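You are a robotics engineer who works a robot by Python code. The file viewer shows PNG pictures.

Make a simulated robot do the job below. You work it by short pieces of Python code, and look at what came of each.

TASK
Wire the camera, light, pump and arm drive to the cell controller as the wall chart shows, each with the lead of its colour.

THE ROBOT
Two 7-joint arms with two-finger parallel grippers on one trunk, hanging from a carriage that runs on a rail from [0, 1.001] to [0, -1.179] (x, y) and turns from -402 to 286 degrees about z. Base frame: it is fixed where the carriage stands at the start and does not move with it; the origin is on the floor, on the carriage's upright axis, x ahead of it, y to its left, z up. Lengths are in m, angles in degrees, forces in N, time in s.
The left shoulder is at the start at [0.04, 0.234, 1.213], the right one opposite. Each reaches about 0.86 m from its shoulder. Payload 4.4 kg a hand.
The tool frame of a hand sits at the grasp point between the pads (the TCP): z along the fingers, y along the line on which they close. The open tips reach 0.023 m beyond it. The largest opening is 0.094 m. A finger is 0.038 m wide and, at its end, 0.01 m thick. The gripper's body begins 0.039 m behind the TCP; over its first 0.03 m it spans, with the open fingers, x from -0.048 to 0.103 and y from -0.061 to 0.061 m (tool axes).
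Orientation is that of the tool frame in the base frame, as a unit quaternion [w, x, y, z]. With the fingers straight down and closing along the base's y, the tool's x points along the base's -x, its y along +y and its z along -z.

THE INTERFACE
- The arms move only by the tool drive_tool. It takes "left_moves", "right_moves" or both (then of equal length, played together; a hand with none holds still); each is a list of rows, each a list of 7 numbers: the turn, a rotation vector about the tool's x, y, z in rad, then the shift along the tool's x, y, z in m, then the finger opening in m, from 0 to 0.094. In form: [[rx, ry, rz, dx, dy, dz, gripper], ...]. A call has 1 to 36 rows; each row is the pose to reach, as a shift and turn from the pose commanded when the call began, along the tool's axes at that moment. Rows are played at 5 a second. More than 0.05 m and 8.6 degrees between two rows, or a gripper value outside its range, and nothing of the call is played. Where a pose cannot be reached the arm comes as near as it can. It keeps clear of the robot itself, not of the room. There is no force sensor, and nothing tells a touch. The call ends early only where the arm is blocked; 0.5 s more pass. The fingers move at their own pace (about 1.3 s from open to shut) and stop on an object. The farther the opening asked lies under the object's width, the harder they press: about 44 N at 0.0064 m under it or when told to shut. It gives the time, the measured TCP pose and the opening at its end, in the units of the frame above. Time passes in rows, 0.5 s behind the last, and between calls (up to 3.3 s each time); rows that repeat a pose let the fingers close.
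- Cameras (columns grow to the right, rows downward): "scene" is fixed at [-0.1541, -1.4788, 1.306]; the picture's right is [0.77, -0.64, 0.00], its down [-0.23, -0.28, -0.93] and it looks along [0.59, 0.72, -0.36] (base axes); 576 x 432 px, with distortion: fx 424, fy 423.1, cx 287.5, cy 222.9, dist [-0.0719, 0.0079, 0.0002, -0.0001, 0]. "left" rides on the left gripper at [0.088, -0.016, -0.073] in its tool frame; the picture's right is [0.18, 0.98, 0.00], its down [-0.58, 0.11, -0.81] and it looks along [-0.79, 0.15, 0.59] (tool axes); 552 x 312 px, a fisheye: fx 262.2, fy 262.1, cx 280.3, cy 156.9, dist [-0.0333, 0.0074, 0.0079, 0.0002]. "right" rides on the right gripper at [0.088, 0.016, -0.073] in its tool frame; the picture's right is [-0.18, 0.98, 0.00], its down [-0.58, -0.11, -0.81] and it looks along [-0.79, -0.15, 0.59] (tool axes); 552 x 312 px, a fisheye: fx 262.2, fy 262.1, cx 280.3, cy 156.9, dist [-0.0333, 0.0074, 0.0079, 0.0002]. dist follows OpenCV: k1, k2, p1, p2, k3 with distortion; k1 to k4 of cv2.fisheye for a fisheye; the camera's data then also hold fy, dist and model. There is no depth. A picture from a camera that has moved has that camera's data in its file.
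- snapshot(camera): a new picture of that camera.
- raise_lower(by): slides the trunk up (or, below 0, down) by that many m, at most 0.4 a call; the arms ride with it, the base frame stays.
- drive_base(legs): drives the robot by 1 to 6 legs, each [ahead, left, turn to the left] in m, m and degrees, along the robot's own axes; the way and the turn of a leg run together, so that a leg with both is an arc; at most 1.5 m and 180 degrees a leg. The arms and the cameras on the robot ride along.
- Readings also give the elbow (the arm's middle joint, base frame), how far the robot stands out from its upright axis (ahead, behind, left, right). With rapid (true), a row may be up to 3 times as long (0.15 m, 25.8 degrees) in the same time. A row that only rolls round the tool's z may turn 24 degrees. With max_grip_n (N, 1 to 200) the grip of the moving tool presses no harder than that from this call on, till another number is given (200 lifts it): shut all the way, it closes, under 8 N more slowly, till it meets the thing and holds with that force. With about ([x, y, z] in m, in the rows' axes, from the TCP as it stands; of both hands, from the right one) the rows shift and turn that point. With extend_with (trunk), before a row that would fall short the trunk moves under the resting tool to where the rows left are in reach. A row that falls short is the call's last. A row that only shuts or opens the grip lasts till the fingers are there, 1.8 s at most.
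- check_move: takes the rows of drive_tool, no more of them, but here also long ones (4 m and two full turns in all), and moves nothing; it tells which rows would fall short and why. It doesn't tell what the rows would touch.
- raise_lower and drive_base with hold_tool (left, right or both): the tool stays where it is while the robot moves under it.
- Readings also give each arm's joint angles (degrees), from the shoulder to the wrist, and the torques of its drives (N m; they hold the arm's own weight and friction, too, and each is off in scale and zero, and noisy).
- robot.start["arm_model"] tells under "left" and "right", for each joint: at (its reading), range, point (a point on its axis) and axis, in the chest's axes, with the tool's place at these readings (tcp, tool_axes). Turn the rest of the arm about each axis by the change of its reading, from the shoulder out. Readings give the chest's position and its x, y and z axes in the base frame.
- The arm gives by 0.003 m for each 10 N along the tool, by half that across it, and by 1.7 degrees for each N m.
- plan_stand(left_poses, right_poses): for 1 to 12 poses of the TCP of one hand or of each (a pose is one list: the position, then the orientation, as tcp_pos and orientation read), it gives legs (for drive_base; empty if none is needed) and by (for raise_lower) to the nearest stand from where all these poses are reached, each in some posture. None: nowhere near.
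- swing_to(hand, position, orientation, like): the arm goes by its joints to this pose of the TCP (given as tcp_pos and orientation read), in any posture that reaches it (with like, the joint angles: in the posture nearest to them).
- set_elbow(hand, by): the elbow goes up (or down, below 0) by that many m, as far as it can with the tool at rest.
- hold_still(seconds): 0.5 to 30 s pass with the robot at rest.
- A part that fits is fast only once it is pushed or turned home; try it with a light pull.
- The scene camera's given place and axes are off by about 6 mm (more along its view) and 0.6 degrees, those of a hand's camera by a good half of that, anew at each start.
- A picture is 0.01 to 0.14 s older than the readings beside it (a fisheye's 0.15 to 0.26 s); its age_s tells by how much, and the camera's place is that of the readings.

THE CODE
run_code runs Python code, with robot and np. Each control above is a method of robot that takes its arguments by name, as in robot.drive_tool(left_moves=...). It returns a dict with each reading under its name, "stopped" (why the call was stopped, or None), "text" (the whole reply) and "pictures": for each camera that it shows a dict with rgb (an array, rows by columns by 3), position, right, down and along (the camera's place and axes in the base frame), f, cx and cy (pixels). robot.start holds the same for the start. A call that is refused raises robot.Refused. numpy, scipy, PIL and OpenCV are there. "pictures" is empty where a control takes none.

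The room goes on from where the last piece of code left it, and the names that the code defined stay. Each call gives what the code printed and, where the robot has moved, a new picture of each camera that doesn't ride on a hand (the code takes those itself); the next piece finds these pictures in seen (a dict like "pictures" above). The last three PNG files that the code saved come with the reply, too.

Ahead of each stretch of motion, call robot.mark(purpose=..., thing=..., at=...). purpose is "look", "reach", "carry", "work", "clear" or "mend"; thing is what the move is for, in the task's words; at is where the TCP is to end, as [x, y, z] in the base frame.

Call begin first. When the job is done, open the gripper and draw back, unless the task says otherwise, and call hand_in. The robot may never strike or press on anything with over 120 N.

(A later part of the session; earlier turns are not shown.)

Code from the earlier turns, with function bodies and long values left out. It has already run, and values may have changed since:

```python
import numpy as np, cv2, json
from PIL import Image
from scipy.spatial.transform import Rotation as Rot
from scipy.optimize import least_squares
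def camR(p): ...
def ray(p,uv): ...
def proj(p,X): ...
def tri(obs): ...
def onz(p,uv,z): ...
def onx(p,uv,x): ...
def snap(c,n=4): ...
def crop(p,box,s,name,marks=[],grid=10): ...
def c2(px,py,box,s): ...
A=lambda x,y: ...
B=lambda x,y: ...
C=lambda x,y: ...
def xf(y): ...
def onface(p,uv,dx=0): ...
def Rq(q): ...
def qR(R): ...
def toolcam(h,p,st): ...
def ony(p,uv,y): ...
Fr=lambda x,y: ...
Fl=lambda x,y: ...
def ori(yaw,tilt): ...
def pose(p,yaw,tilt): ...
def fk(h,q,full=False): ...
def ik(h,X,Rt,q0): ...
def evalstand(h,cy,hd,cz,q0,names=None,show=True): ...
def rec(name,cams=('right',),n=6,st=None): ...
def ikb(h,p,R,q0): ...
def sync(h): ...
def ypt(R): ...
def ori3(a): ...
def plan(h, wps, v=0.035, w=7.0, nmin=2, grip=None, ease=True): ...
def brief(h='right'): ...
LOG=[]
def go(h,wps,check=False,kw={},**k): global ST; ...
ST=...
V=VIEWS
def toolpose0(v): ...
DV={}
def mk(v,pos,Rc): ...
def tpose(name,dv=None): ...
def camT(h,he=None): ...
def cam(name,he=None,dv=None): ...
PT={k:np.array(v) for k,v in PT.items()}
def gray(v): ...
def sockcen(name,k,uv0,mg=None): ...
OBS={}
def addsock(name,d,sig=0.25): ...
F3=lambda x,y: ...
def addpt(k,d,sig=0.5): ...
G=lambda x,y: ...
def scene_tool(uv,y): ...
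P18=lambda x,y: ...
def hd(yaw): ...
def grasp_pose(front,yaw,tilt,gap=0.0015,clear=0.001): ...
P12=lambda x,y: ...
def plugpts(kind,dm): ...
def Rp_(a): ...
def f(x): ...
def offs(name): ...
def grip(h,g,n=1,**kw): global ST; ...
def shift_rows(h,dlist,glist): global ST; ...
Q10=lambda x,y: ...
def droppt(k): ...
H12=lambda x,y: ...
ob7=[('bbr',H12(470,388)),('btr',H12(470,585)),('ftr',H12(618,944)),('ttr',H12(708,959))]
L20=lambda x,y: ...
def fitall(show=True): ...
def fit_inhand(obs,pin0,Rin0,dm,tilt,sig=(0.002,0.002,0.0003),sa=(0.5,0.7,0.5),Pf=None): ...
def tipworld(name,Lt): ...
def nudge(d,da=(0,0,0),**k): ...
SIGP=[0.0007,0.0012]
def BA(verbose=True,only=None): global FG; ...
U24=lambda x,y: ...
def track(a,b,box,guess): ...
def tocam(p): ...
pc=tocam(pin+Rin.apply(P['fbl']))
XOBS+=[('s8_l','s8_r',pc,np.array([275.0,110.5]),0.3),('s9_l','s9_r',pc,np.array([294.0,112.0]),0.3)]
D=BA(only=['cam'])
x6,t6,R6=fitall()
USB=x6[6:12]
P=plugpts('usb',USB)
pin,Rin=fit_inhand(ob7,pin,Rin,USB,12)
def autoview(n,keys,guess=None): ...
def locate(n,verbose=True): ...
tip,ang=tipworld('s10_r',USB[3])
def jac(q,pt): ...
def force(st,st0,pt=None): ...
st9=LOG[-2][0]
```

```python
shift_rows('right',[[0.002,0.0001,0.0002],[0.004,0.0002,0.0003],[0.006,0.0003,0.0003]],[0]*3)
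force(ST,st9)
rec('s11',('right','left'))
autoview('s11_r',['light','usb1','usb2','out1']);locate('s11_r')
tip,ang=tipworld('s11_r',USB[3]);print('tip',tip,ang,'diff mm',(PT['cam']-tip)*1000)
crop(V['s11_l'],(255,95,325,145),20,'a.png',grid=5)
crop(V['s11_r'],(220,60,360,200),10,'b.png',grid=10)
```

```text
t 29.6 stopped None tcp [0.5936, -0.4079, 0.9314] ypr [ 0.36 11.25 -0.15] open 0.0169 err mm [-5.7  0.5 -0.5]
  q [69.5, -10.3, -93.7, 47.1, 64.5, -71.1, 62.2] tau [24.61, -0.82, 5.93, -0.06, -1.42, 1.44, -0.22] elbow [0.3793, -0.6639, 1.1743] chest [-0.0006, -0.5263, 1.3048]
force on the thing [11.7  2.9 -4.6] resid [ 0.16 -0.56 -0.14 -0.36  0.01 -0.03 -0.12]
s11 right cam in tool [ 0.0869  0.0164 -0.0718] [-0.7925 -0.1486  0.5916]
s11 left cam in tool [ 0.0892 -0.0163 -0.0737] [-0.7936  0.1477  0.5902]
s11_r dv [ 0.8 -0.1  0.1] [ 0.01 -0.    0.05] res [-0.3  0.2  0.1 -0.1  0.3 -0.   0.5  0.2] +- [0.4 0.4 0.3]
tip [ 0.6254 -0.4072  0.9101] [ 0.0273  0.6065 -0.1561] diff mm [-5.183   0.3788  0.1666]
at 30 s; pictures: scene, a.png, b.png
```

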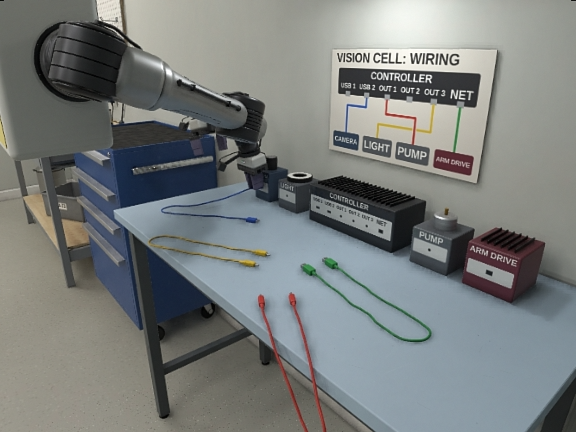

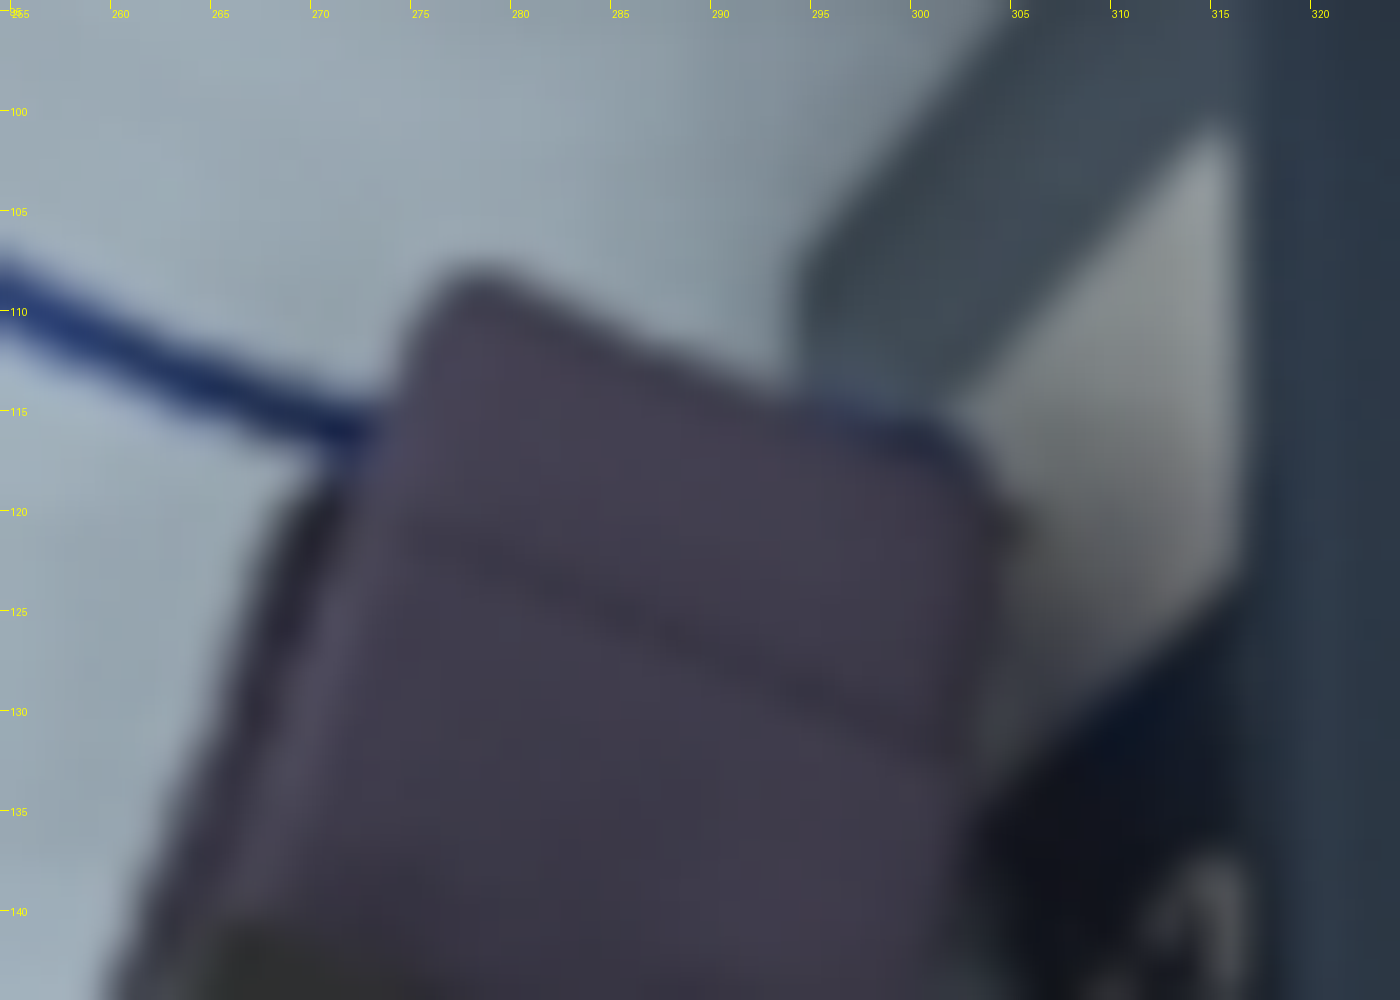

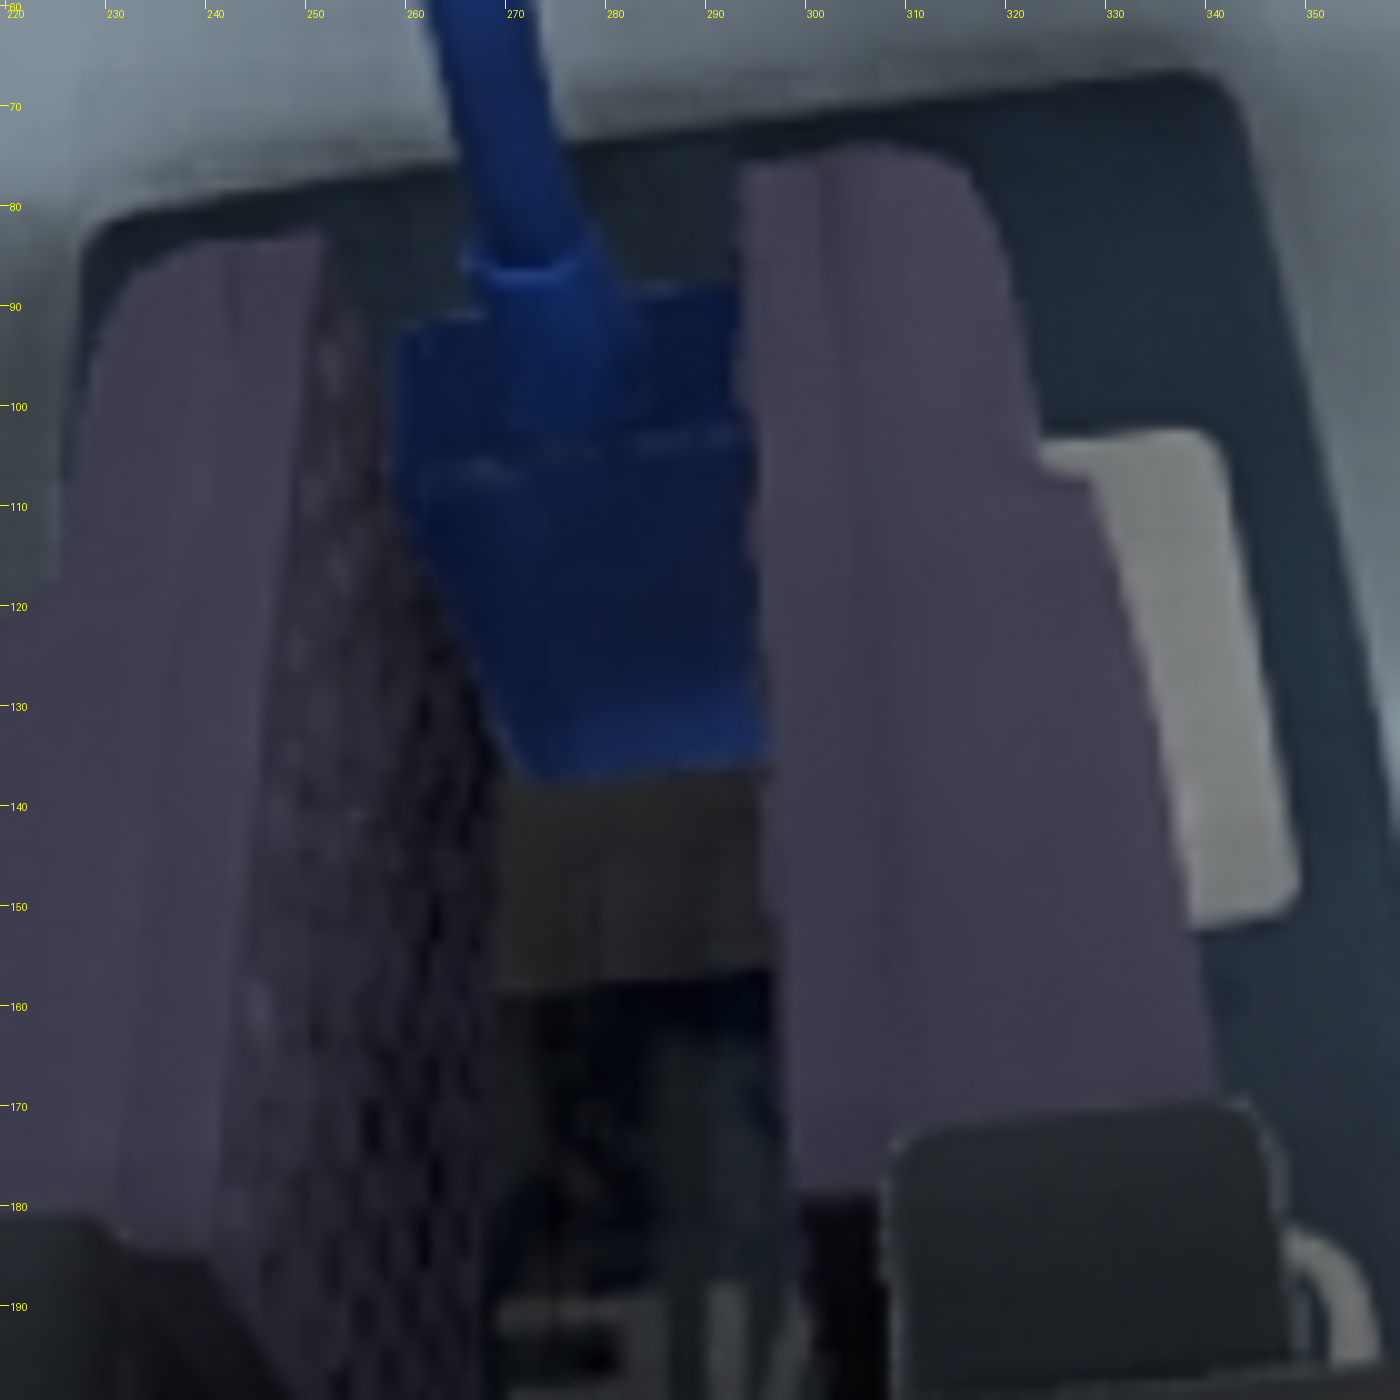

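```python
for nm,box in (('cam bottom front',(306,74,328,92)),('cam bottom back',(352,85,374,108)),('plate',(308,96,322,112)),('lens',(322,185,350,202)),('light/ctrl',(345,160,362,200)),('table corner',(480,35,515,70)),('yellow loop',(42,70,75,100))):
    print(nm,track('s10_l','s11_l',box,(0,0)),track('s8_l','s9_l',box,(0,0))[0],track('s9_l','s10_l',box,(0,0))[0])
a=crop(V['s9_l'],(260,60,420,210),6,None,grid=10);b=crop(V['s11_l'],(260,60,420,210),6,None,grid=10)
im=Image.new('RGB',(1920,900));im.paste(a,(0,0));im.paste(b,(960,0));im.save('a.png')
crop(V['s11_r'],(0,0,552,312),3,'b.png',grid=50)
crop(V['s0_l'],(0,20,140,140),10,'c.png',grid=10)
```

```text
cam bottom front (array([1.1504, 0.4044]), np.float64(2.281804360289875)) [0.0194 0.0849] [0.3795 0.7074]
cam bottom back (array([1.0236, 0.4912]), np.float64(1.6290461946830734)) [0.0976 0.0175] [0.6431 0.6217]
plate (array([1.2391, 0.2473]), np.float64(1.6404924453905279)) [ 0.1465 -0.1389] [0.7941 0.2756]
lens (array([0.8196, 0.7254]), np.float64(6.892842052359769)) [0.1438 0.0081] [0.5415 0.2903]
light/ctrl (array([0.5342, 0.8398]), np.float64(6.536714043004231)) [0.0467 0.0672] [0.3074 0.6336]
table corner (array([0.9122, 0.6412]), np.float64(1.4591188947583735)) [0.1857 0.0056] [0.5144 0.6508]
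yellow loop (array([ 0.2551, -0.0248]), np.float64(2.819634292503271)) [-0.0154 -0.0529] [ 0.2776 -0.    ]
at 30 s; pictures: a.png, b.png, c.png
```

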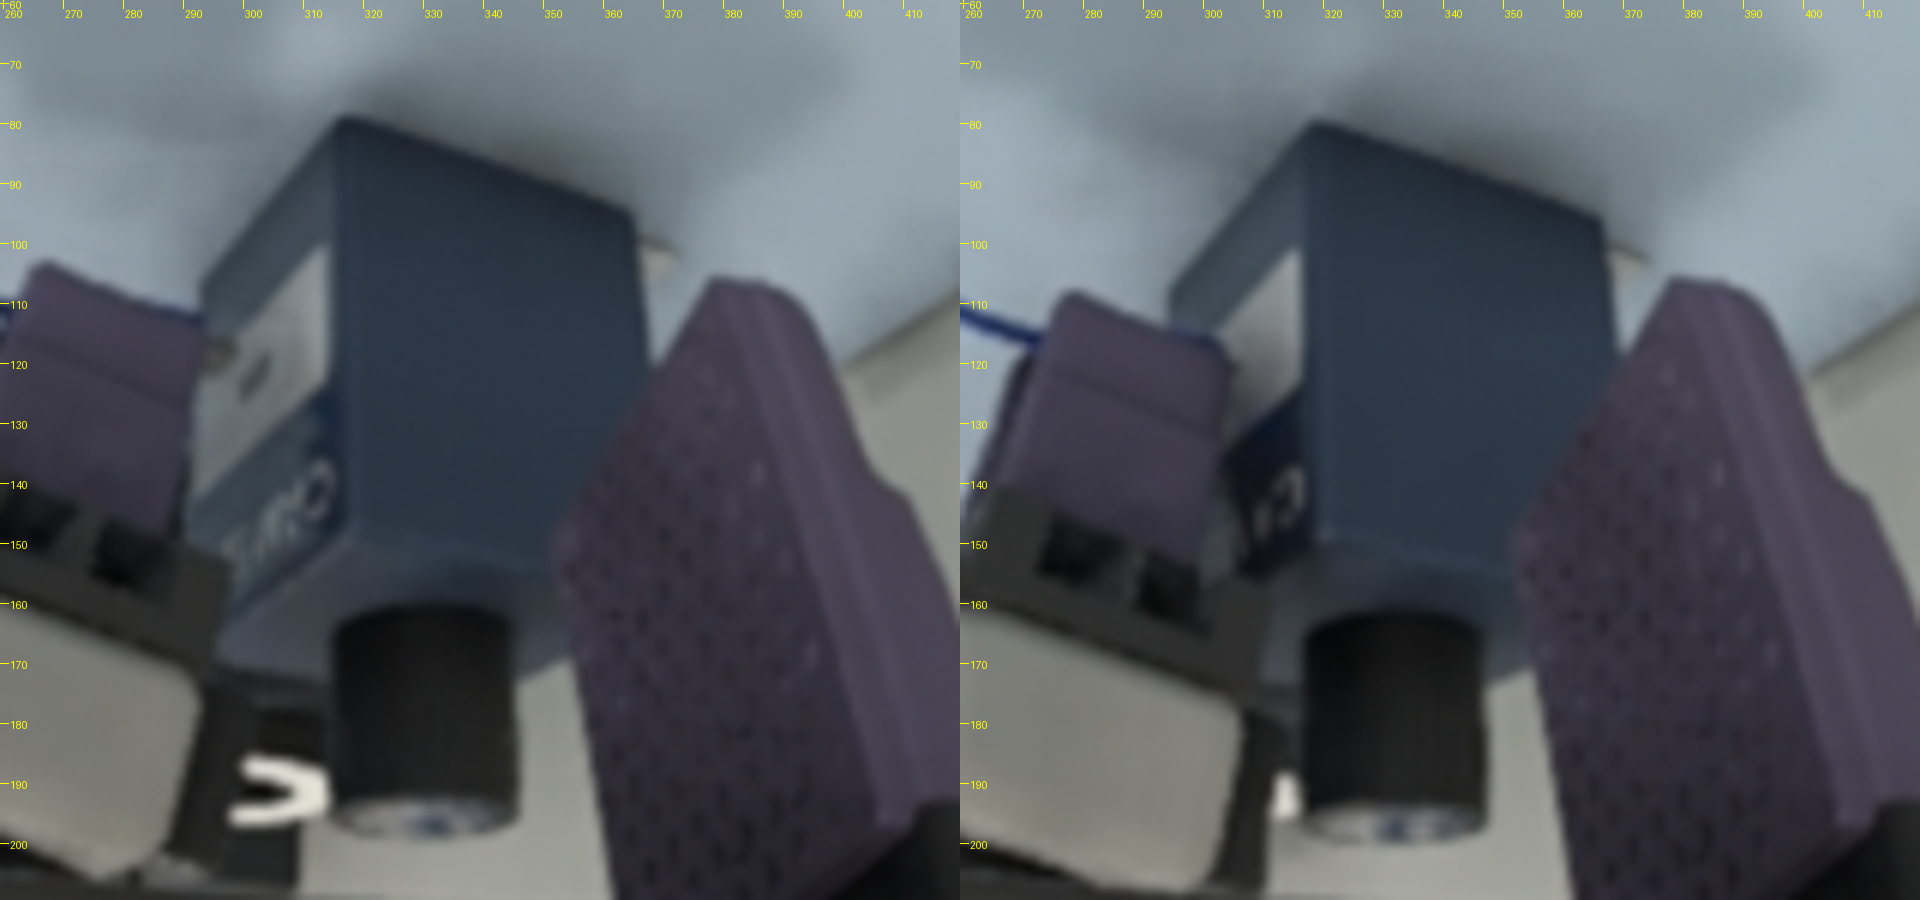

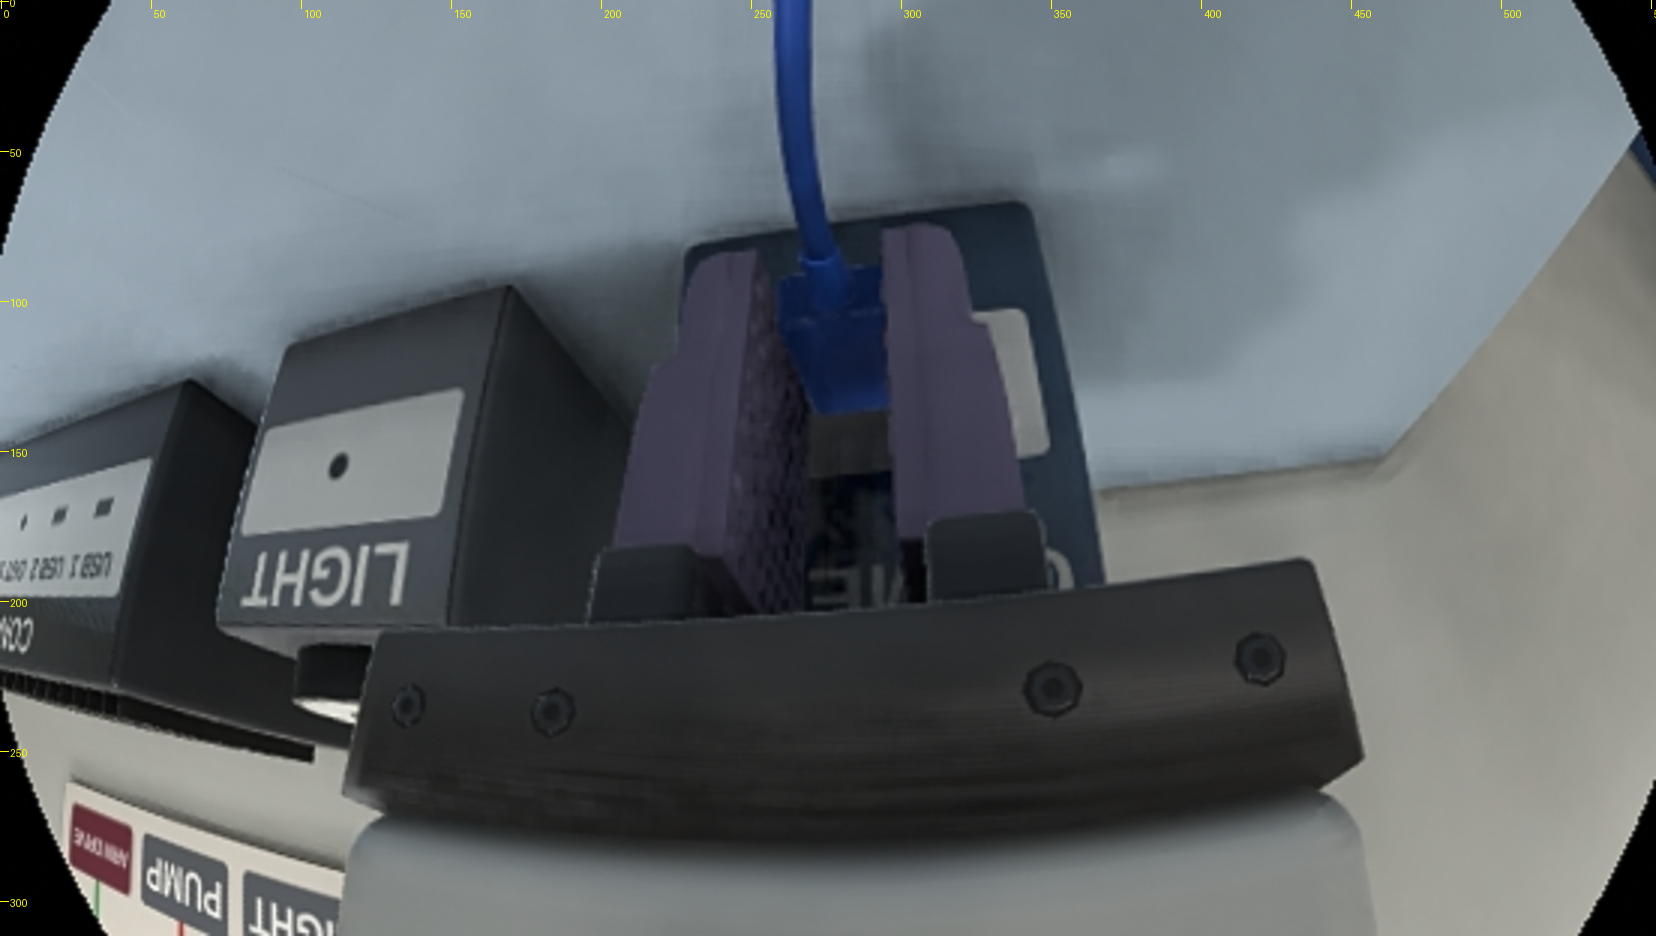

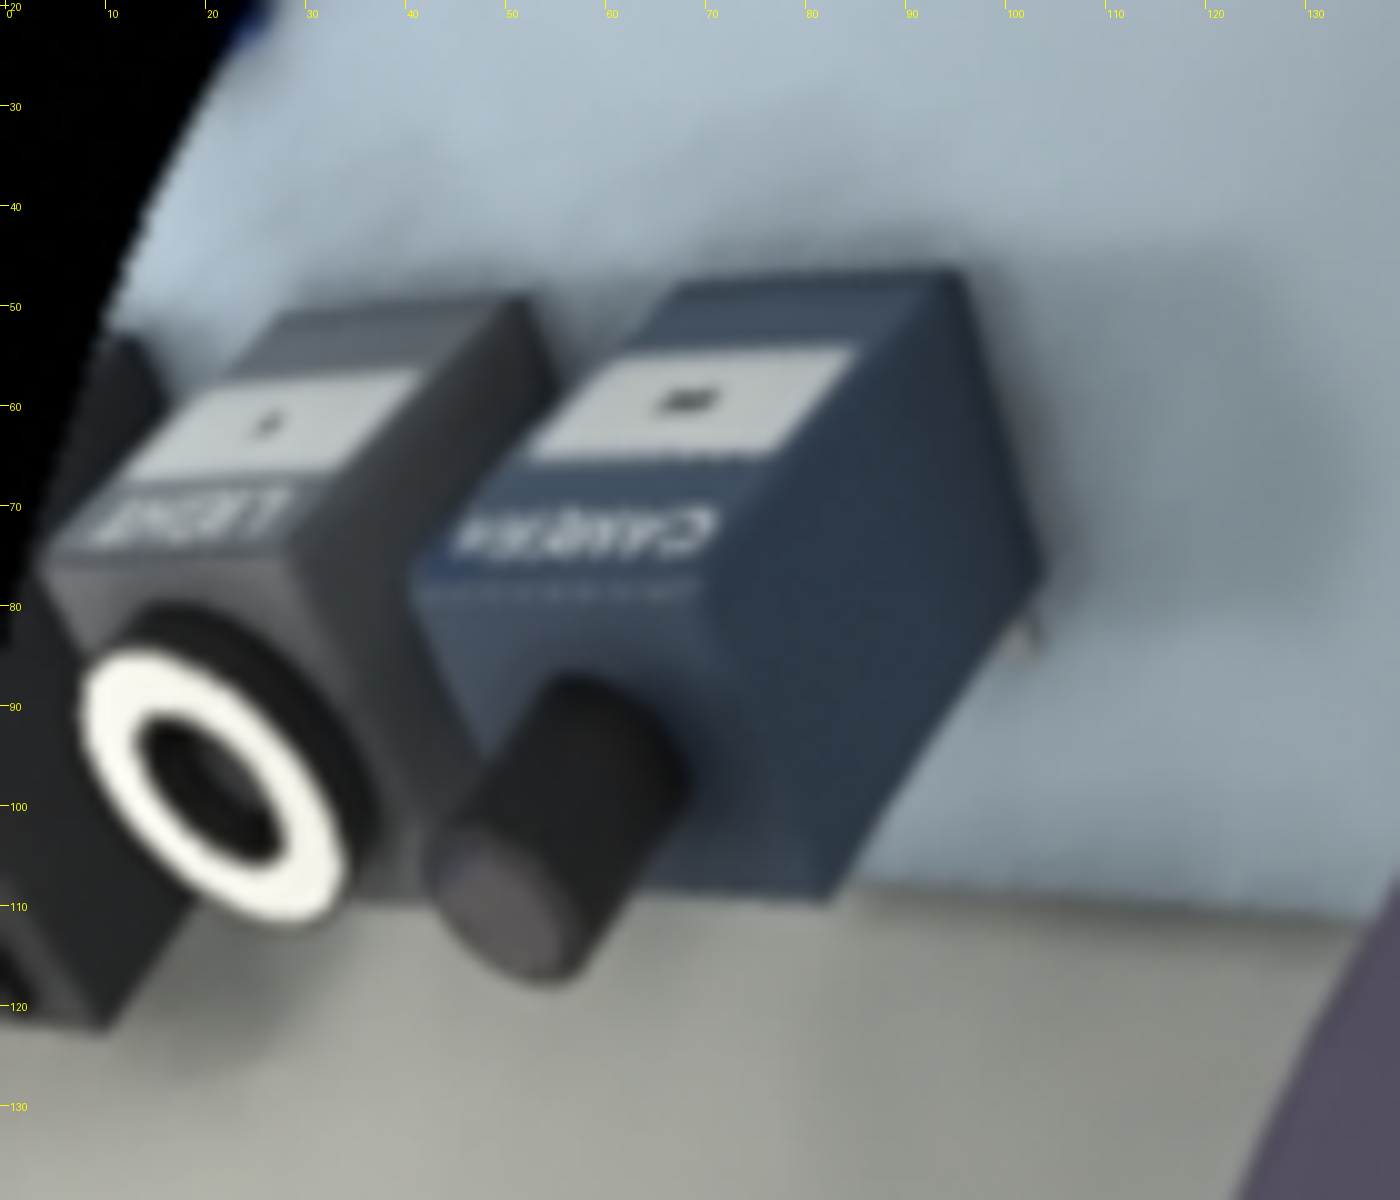

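```python
shift_rows('right',[[0.003,0.0,0.0003],[0.006,0.0,0.0006],[0.008,0.0,0.0008]],[0]*3)
force(ST,st9)
rec('s12',('right','left'))
autoview('s12_r',['light','usb1','usb2','out1']);locate('s12_r')
tip,ang=tipworld('s12_r',USB[3]);print('tip',tip,ang,'diff mm',(PT['cam']-tip)*1000)
print('plug slip px',track('s11_r','s12_r',(256,86,292,112),(0,0)))
crop(V['s12_l'],(255,95,325,145),20,'a.png',grid=5)
crop(V['s12_r'],(220,60,360,200),10,'b.png',grid=10)
```

```text
t 30.5 stopped None tcp [0.594, -0.4077, 0.9318] ypr [ 0.15 10.55 -0.36] open 0.0169 err mm [-13.3   0.7  -0.9]
  q [69.6, -11.3, -93.2, 44.8, 65.2, -71.3, 60.7] tau [28.78, 2.21, 5.76, -3.02, -3.22, 3.31, -0.28] elbow [0.3776, -0.6599, 1.1761] chest [-0.0029, -0.5271, 1.3017]
force on the thing [27.   6.4 -8.3] resid [ 0.51 -0.72 -0.75 -0.41  0.04 -0.02 -0.12]
s12 right cam in tool [ 0.0864  0.0163 -0.0716] [-0.7932 -0.1471  0.591 ]
s12 left cam in tool [ 0.0887 -0.0155 -0.0724] [-0.7942  0.1496  0.5889]
s12_r dv [2.4 0.4 0.1] [ 0.05 -0.01  0.12] res [-0.3  0.6  0.3  0.1  0.6 -0.   1.  -0.5] +- [0.4 0.4 0.3]
tip [ 0.6274 -0.4067  0.9101] [-0.108   1.2735 -0.3271] diff mm [-7.1681 -0.1616  0.1414]
plug slip px (array([0.0599, 0.0556]), np.float64(1.830188216357705))
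at 31 s; pictures: scene, a.png, b.png
```

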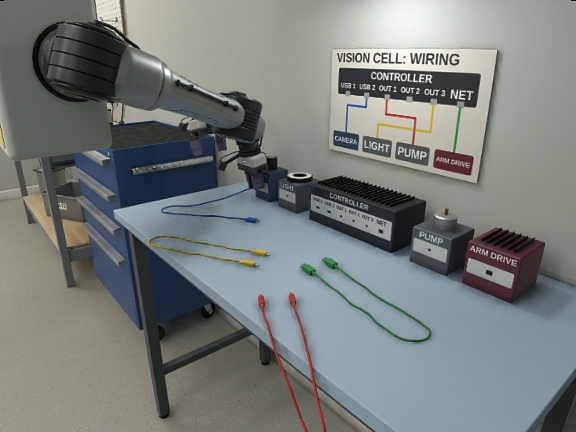

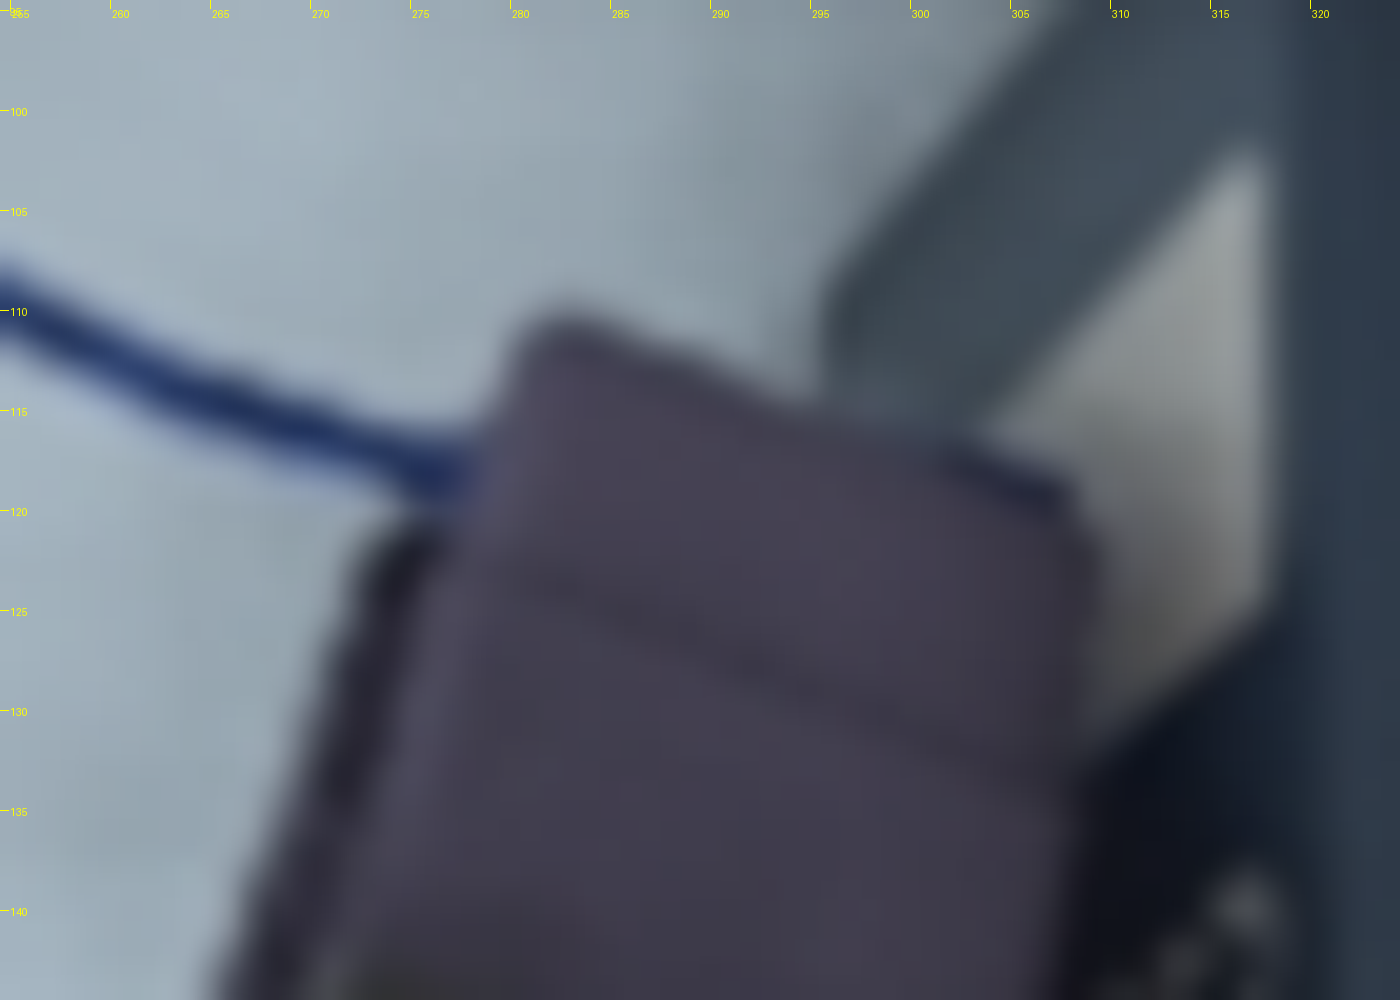

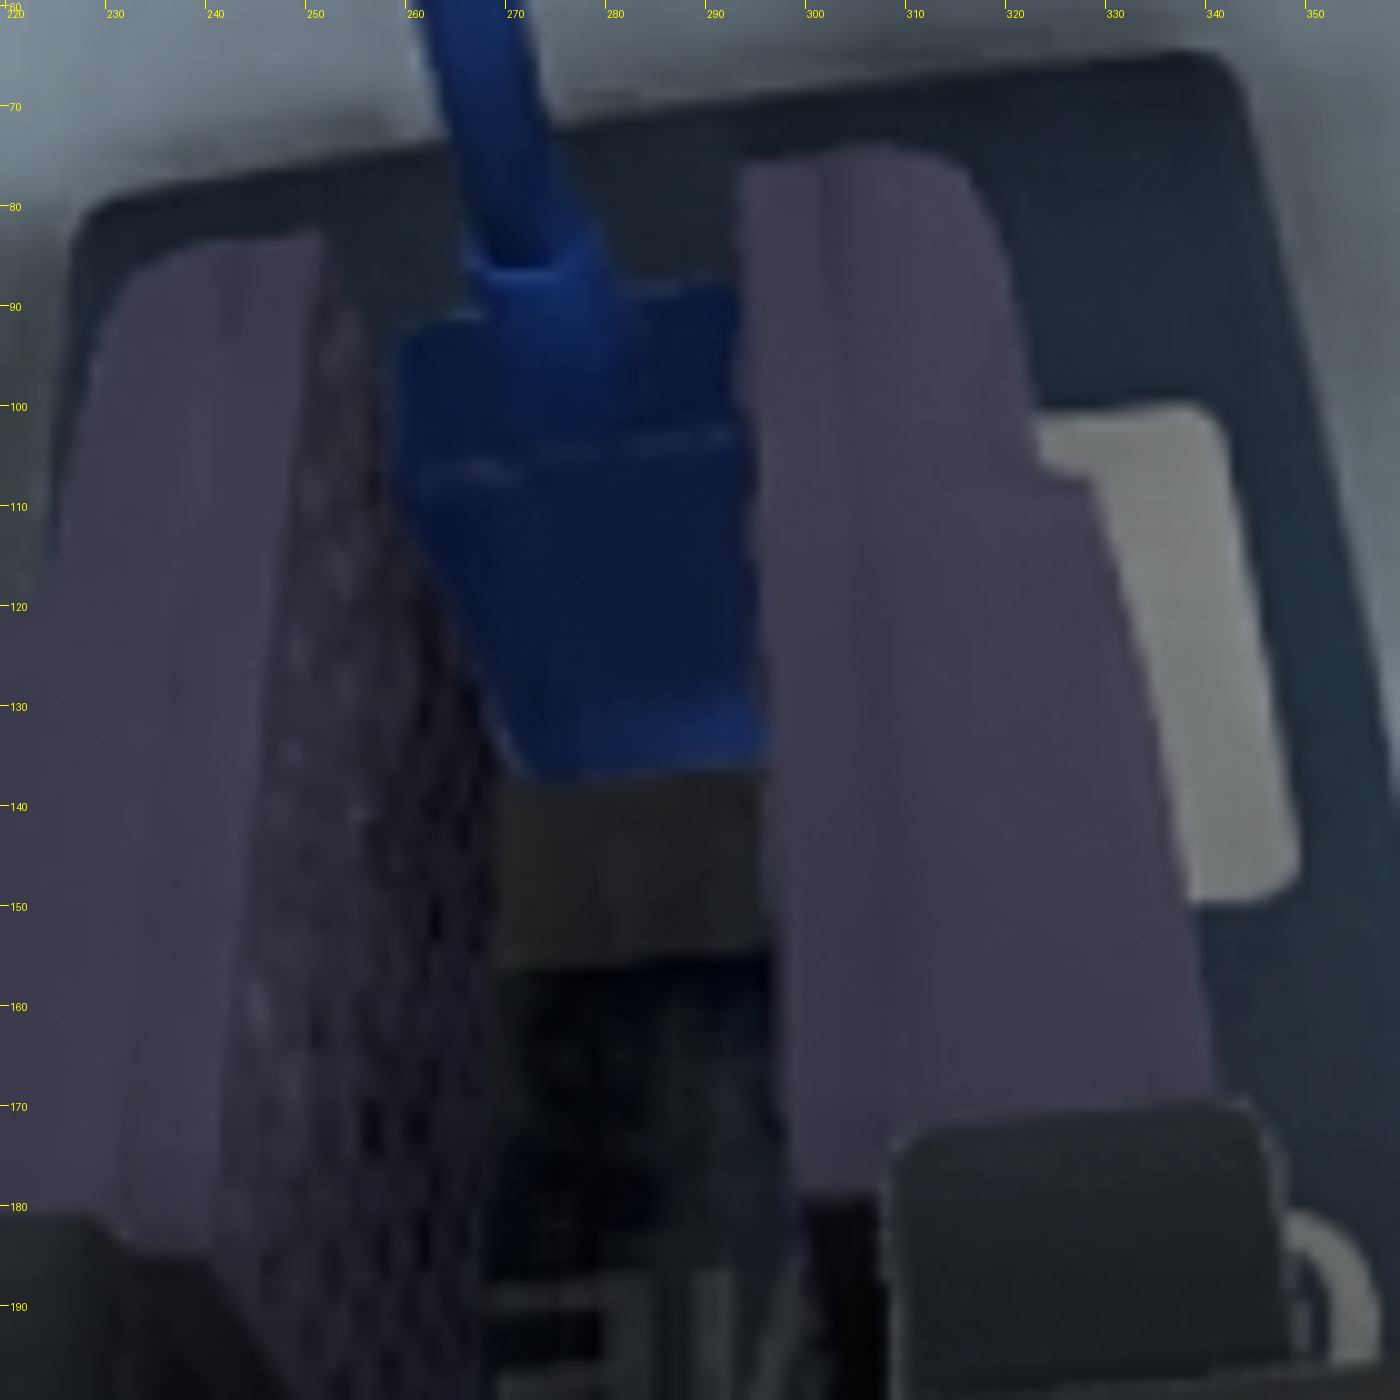

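```python
shift_rows('right',[[-0.005,0.0,-0.0005],[-0.010,0.0,-0.001],[-0.0127,0.0,-0.0013]],[0]*3)
force(ST,st9)
rec('s13',('right','left'))
autoview('s13_r',['light','usb1','usb2','out1']);locate('s13_r')
tip,ang=tipworld('s13_r',USB[3]);print('tip',tip,ang,'diff mm',(PT['cam']-tip)*1000)
print('plug slip px',track('s12_r','s13_r',(256,86,292,112),(0,0)),'plate px',track('s12_r','s13_r',(340,95,352,155),(0,0)))
crop(V['s13_l'],(255,95,325,145),20,'a.png',grid=5)
crop(V['s13_r'],(220,60,360,200),10,'b.png',grid=10)
```

```text
t 31.4 stopped None tcp [0.5935, -0.4079, 0.9313] ypr [ 0.35 11.71 -0.04] open 0.0169 err mm [-1.1  0.5 -0.1]
  q [70.3, -9.8, -95.5, 48.4, 65.8, -70.3, 63.5] tau [23.22, -1.63, 5.64, 1.71, -0.49, 0.31, -0.15] elbow [0.3811, -0.6656, 1.1766] chest [-0.0009, -0.5263, 1.3018]
force on the thing [ 3.  -0.2 -1.1] resid [ 0.2  -0.14 -0.23 -0.1   0.02 -0.01 -0.1 ]
s13 right cam in tool [ 0.0862  0.017  -0.0714] [-0.7923 -0.1499  0.5913]
s13 left cam in tool [ 0.0887 -0.0143 -0.0708] [-0.7945  0.1479  0.5889]
s13_r dv [1.8 0.5 0.7] [-0.01 -0.01  0.08] res [ 0.1  0.4  0.4 -0.1  0.3  0.1  0.2  0.1] +- [0.4 0.4 0.3]
tip [ 0.6268 -0.4063  0.9107] [ 0.0379  0.1459 -0.0958] diff mm [-6.6076 -0.4724 -0.4399]
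plug slip px (array([0.0879, 0.0089]), np.float64(1.7507223336646351)) plate px (array([ 0.0059, -0.0489]), np.float64(1.2314426880848943))
at 31 s; pictures: scene, a.png, b.png
```

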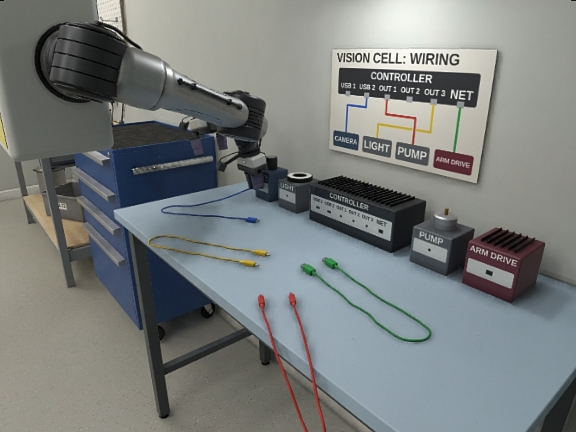

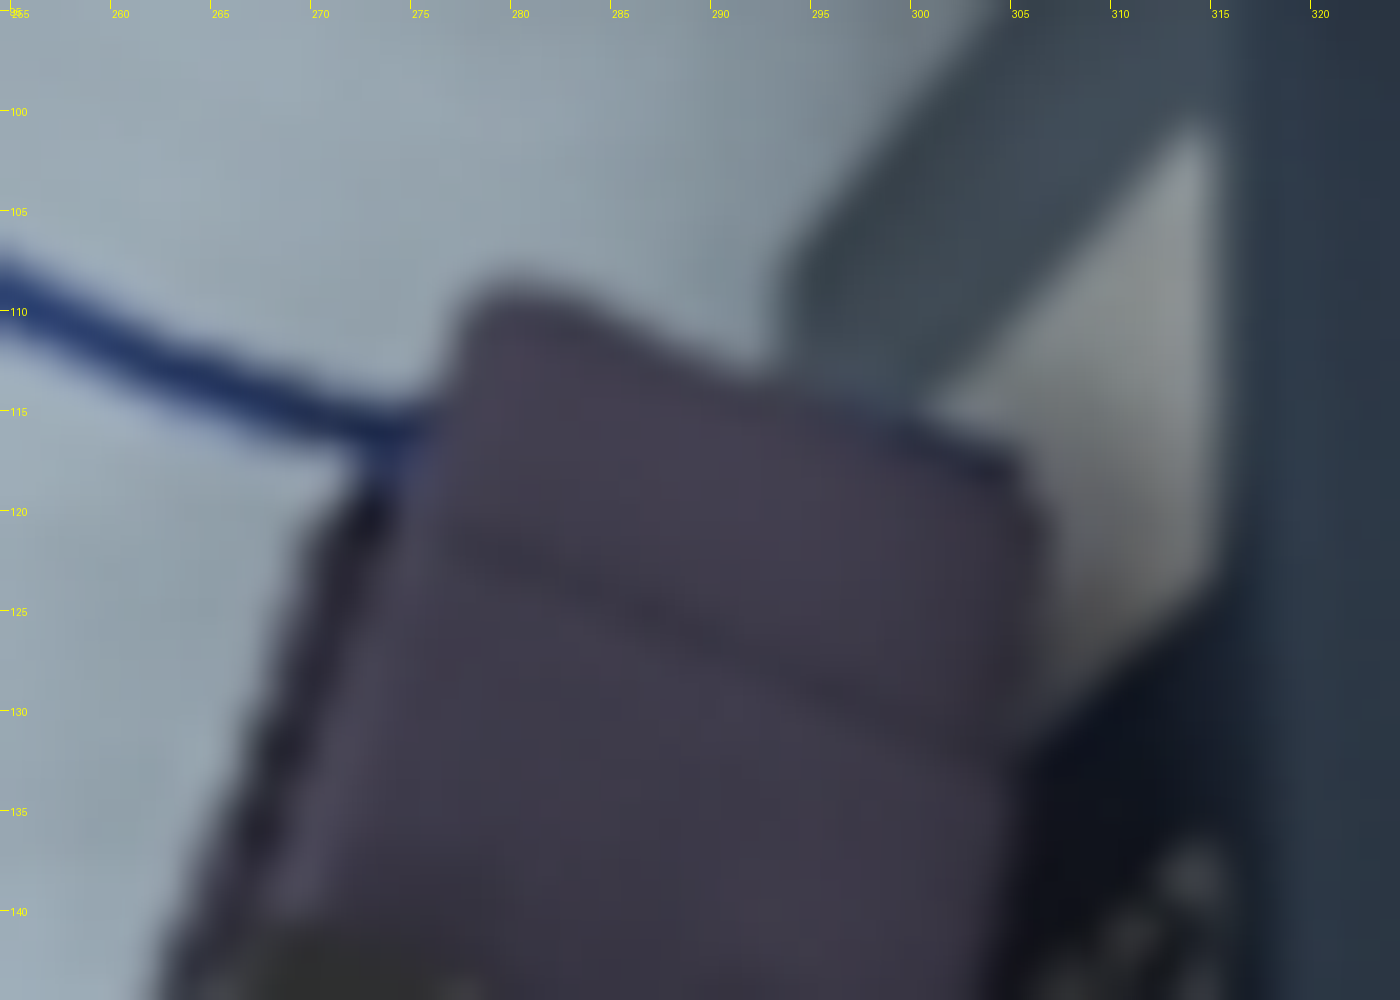

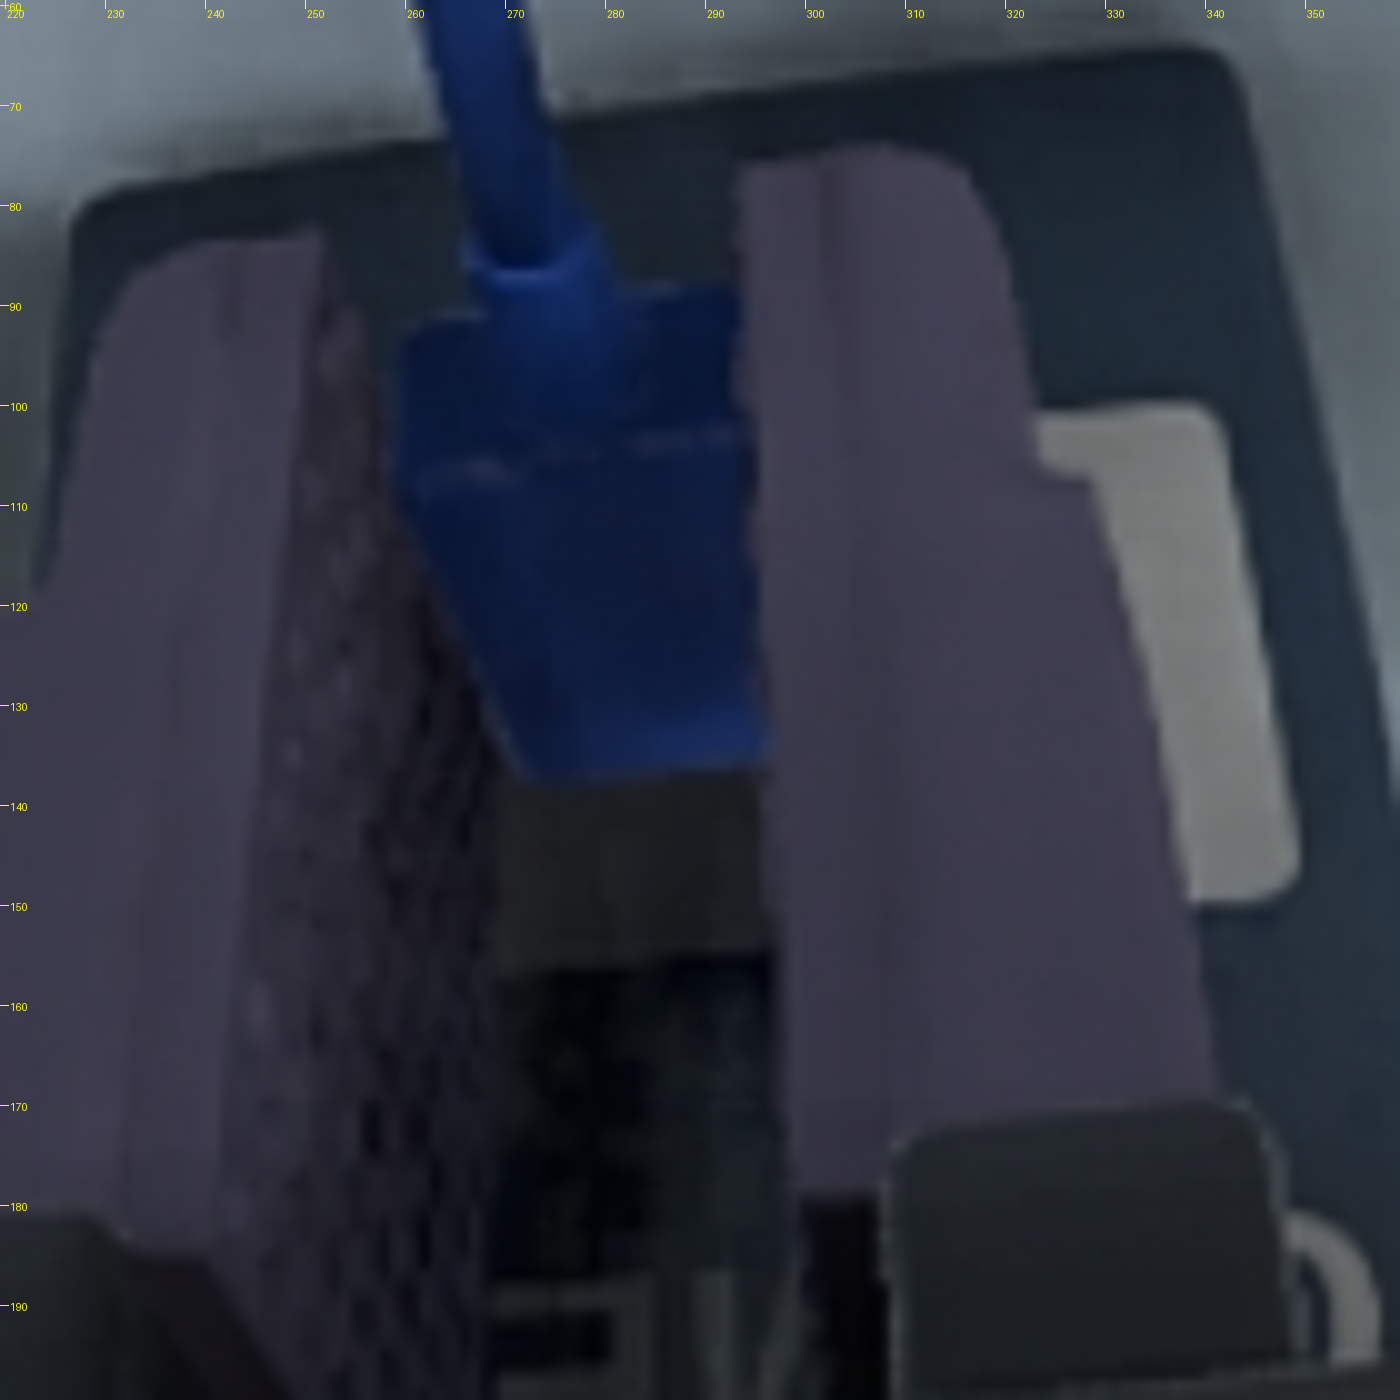

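```python
shift_rows('right',[[-0.002,0.0,0.0],[-0.0035,0.0,0.0]],[0]*2)
force(ST,st9)
rec('s14',('right','left'))
autoview('s14_r',['light','usb1','usb2','out1']);locate('s14_r')
tip,ang=tipworld('s14_r',USB[3]);print('tip',tip,ang,'diff mm',(PT['cam']-tip)*1000)
print('plug slip px',track('s13_r','s14_r',(256,86,292,112),(0,0)),'plate px',track('s13_r','s14_r',(340,95,352,155),(0,0)),track('s13_r','s14_r',(272,150,294,162),(0,0)))
crop(V['s14_l'],(255,95,325,145),20,'a.png',grid=5)
```

```text
t 32.0 stopped None tcp [0.5933, -0.4081, 0.9311] ypr [ 0.33 12.06  0.2 ] open 0.0169 err mm [ 2.2  0.3 -0.3]
  q [70.3, -9.4, -95.6, 49.3, 65.2, -70.1, 64.1] tau [21.64, -2.93, 5.86, 2.89, 0.44, -0.68, -0.13] elbow [0.3813, -0.6725, 1.1761] chest [0.0002, -0.5256, 1.3029]
force on the thing [-4.9 -2.9  1.6] resid [ 0.1  -0.26  0.21 -0.42  0.07 -0.02 -0.12]
s14 right cam in tool [ 0.0865  0.0175 -0.072 ] [-0.7928 -0.1467  0.5915]
s14 left cam in tool [ 0.0882 -0.0159 -0.0729] [-0.7931  0.1479  0.5908]
s14_r dv [1.7 0.5 0.7] [-0.02 -0.01  0.09] res [ 0.   0.2  0.3  0.1  0.2  0.3  0.5 -0. ] +- [0.4 0.4 0.3]
tip [ 0.6265 -0.4061  0.911 ] [ 0.1703 -0.2052  0.1263] diff mm [-6.3299 -0.7297 -0.7243]
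plug slip px (array([0.0252, 0.0256]), np.float64(2.053115222983809)) plate px (array([0.0308, 0.0463]), np.float64(1.266805984893418)) (array([0.0669, 0.0697]), np.float64(1.4652234893904876))
at 32 s; pictures: scene, a.png
```

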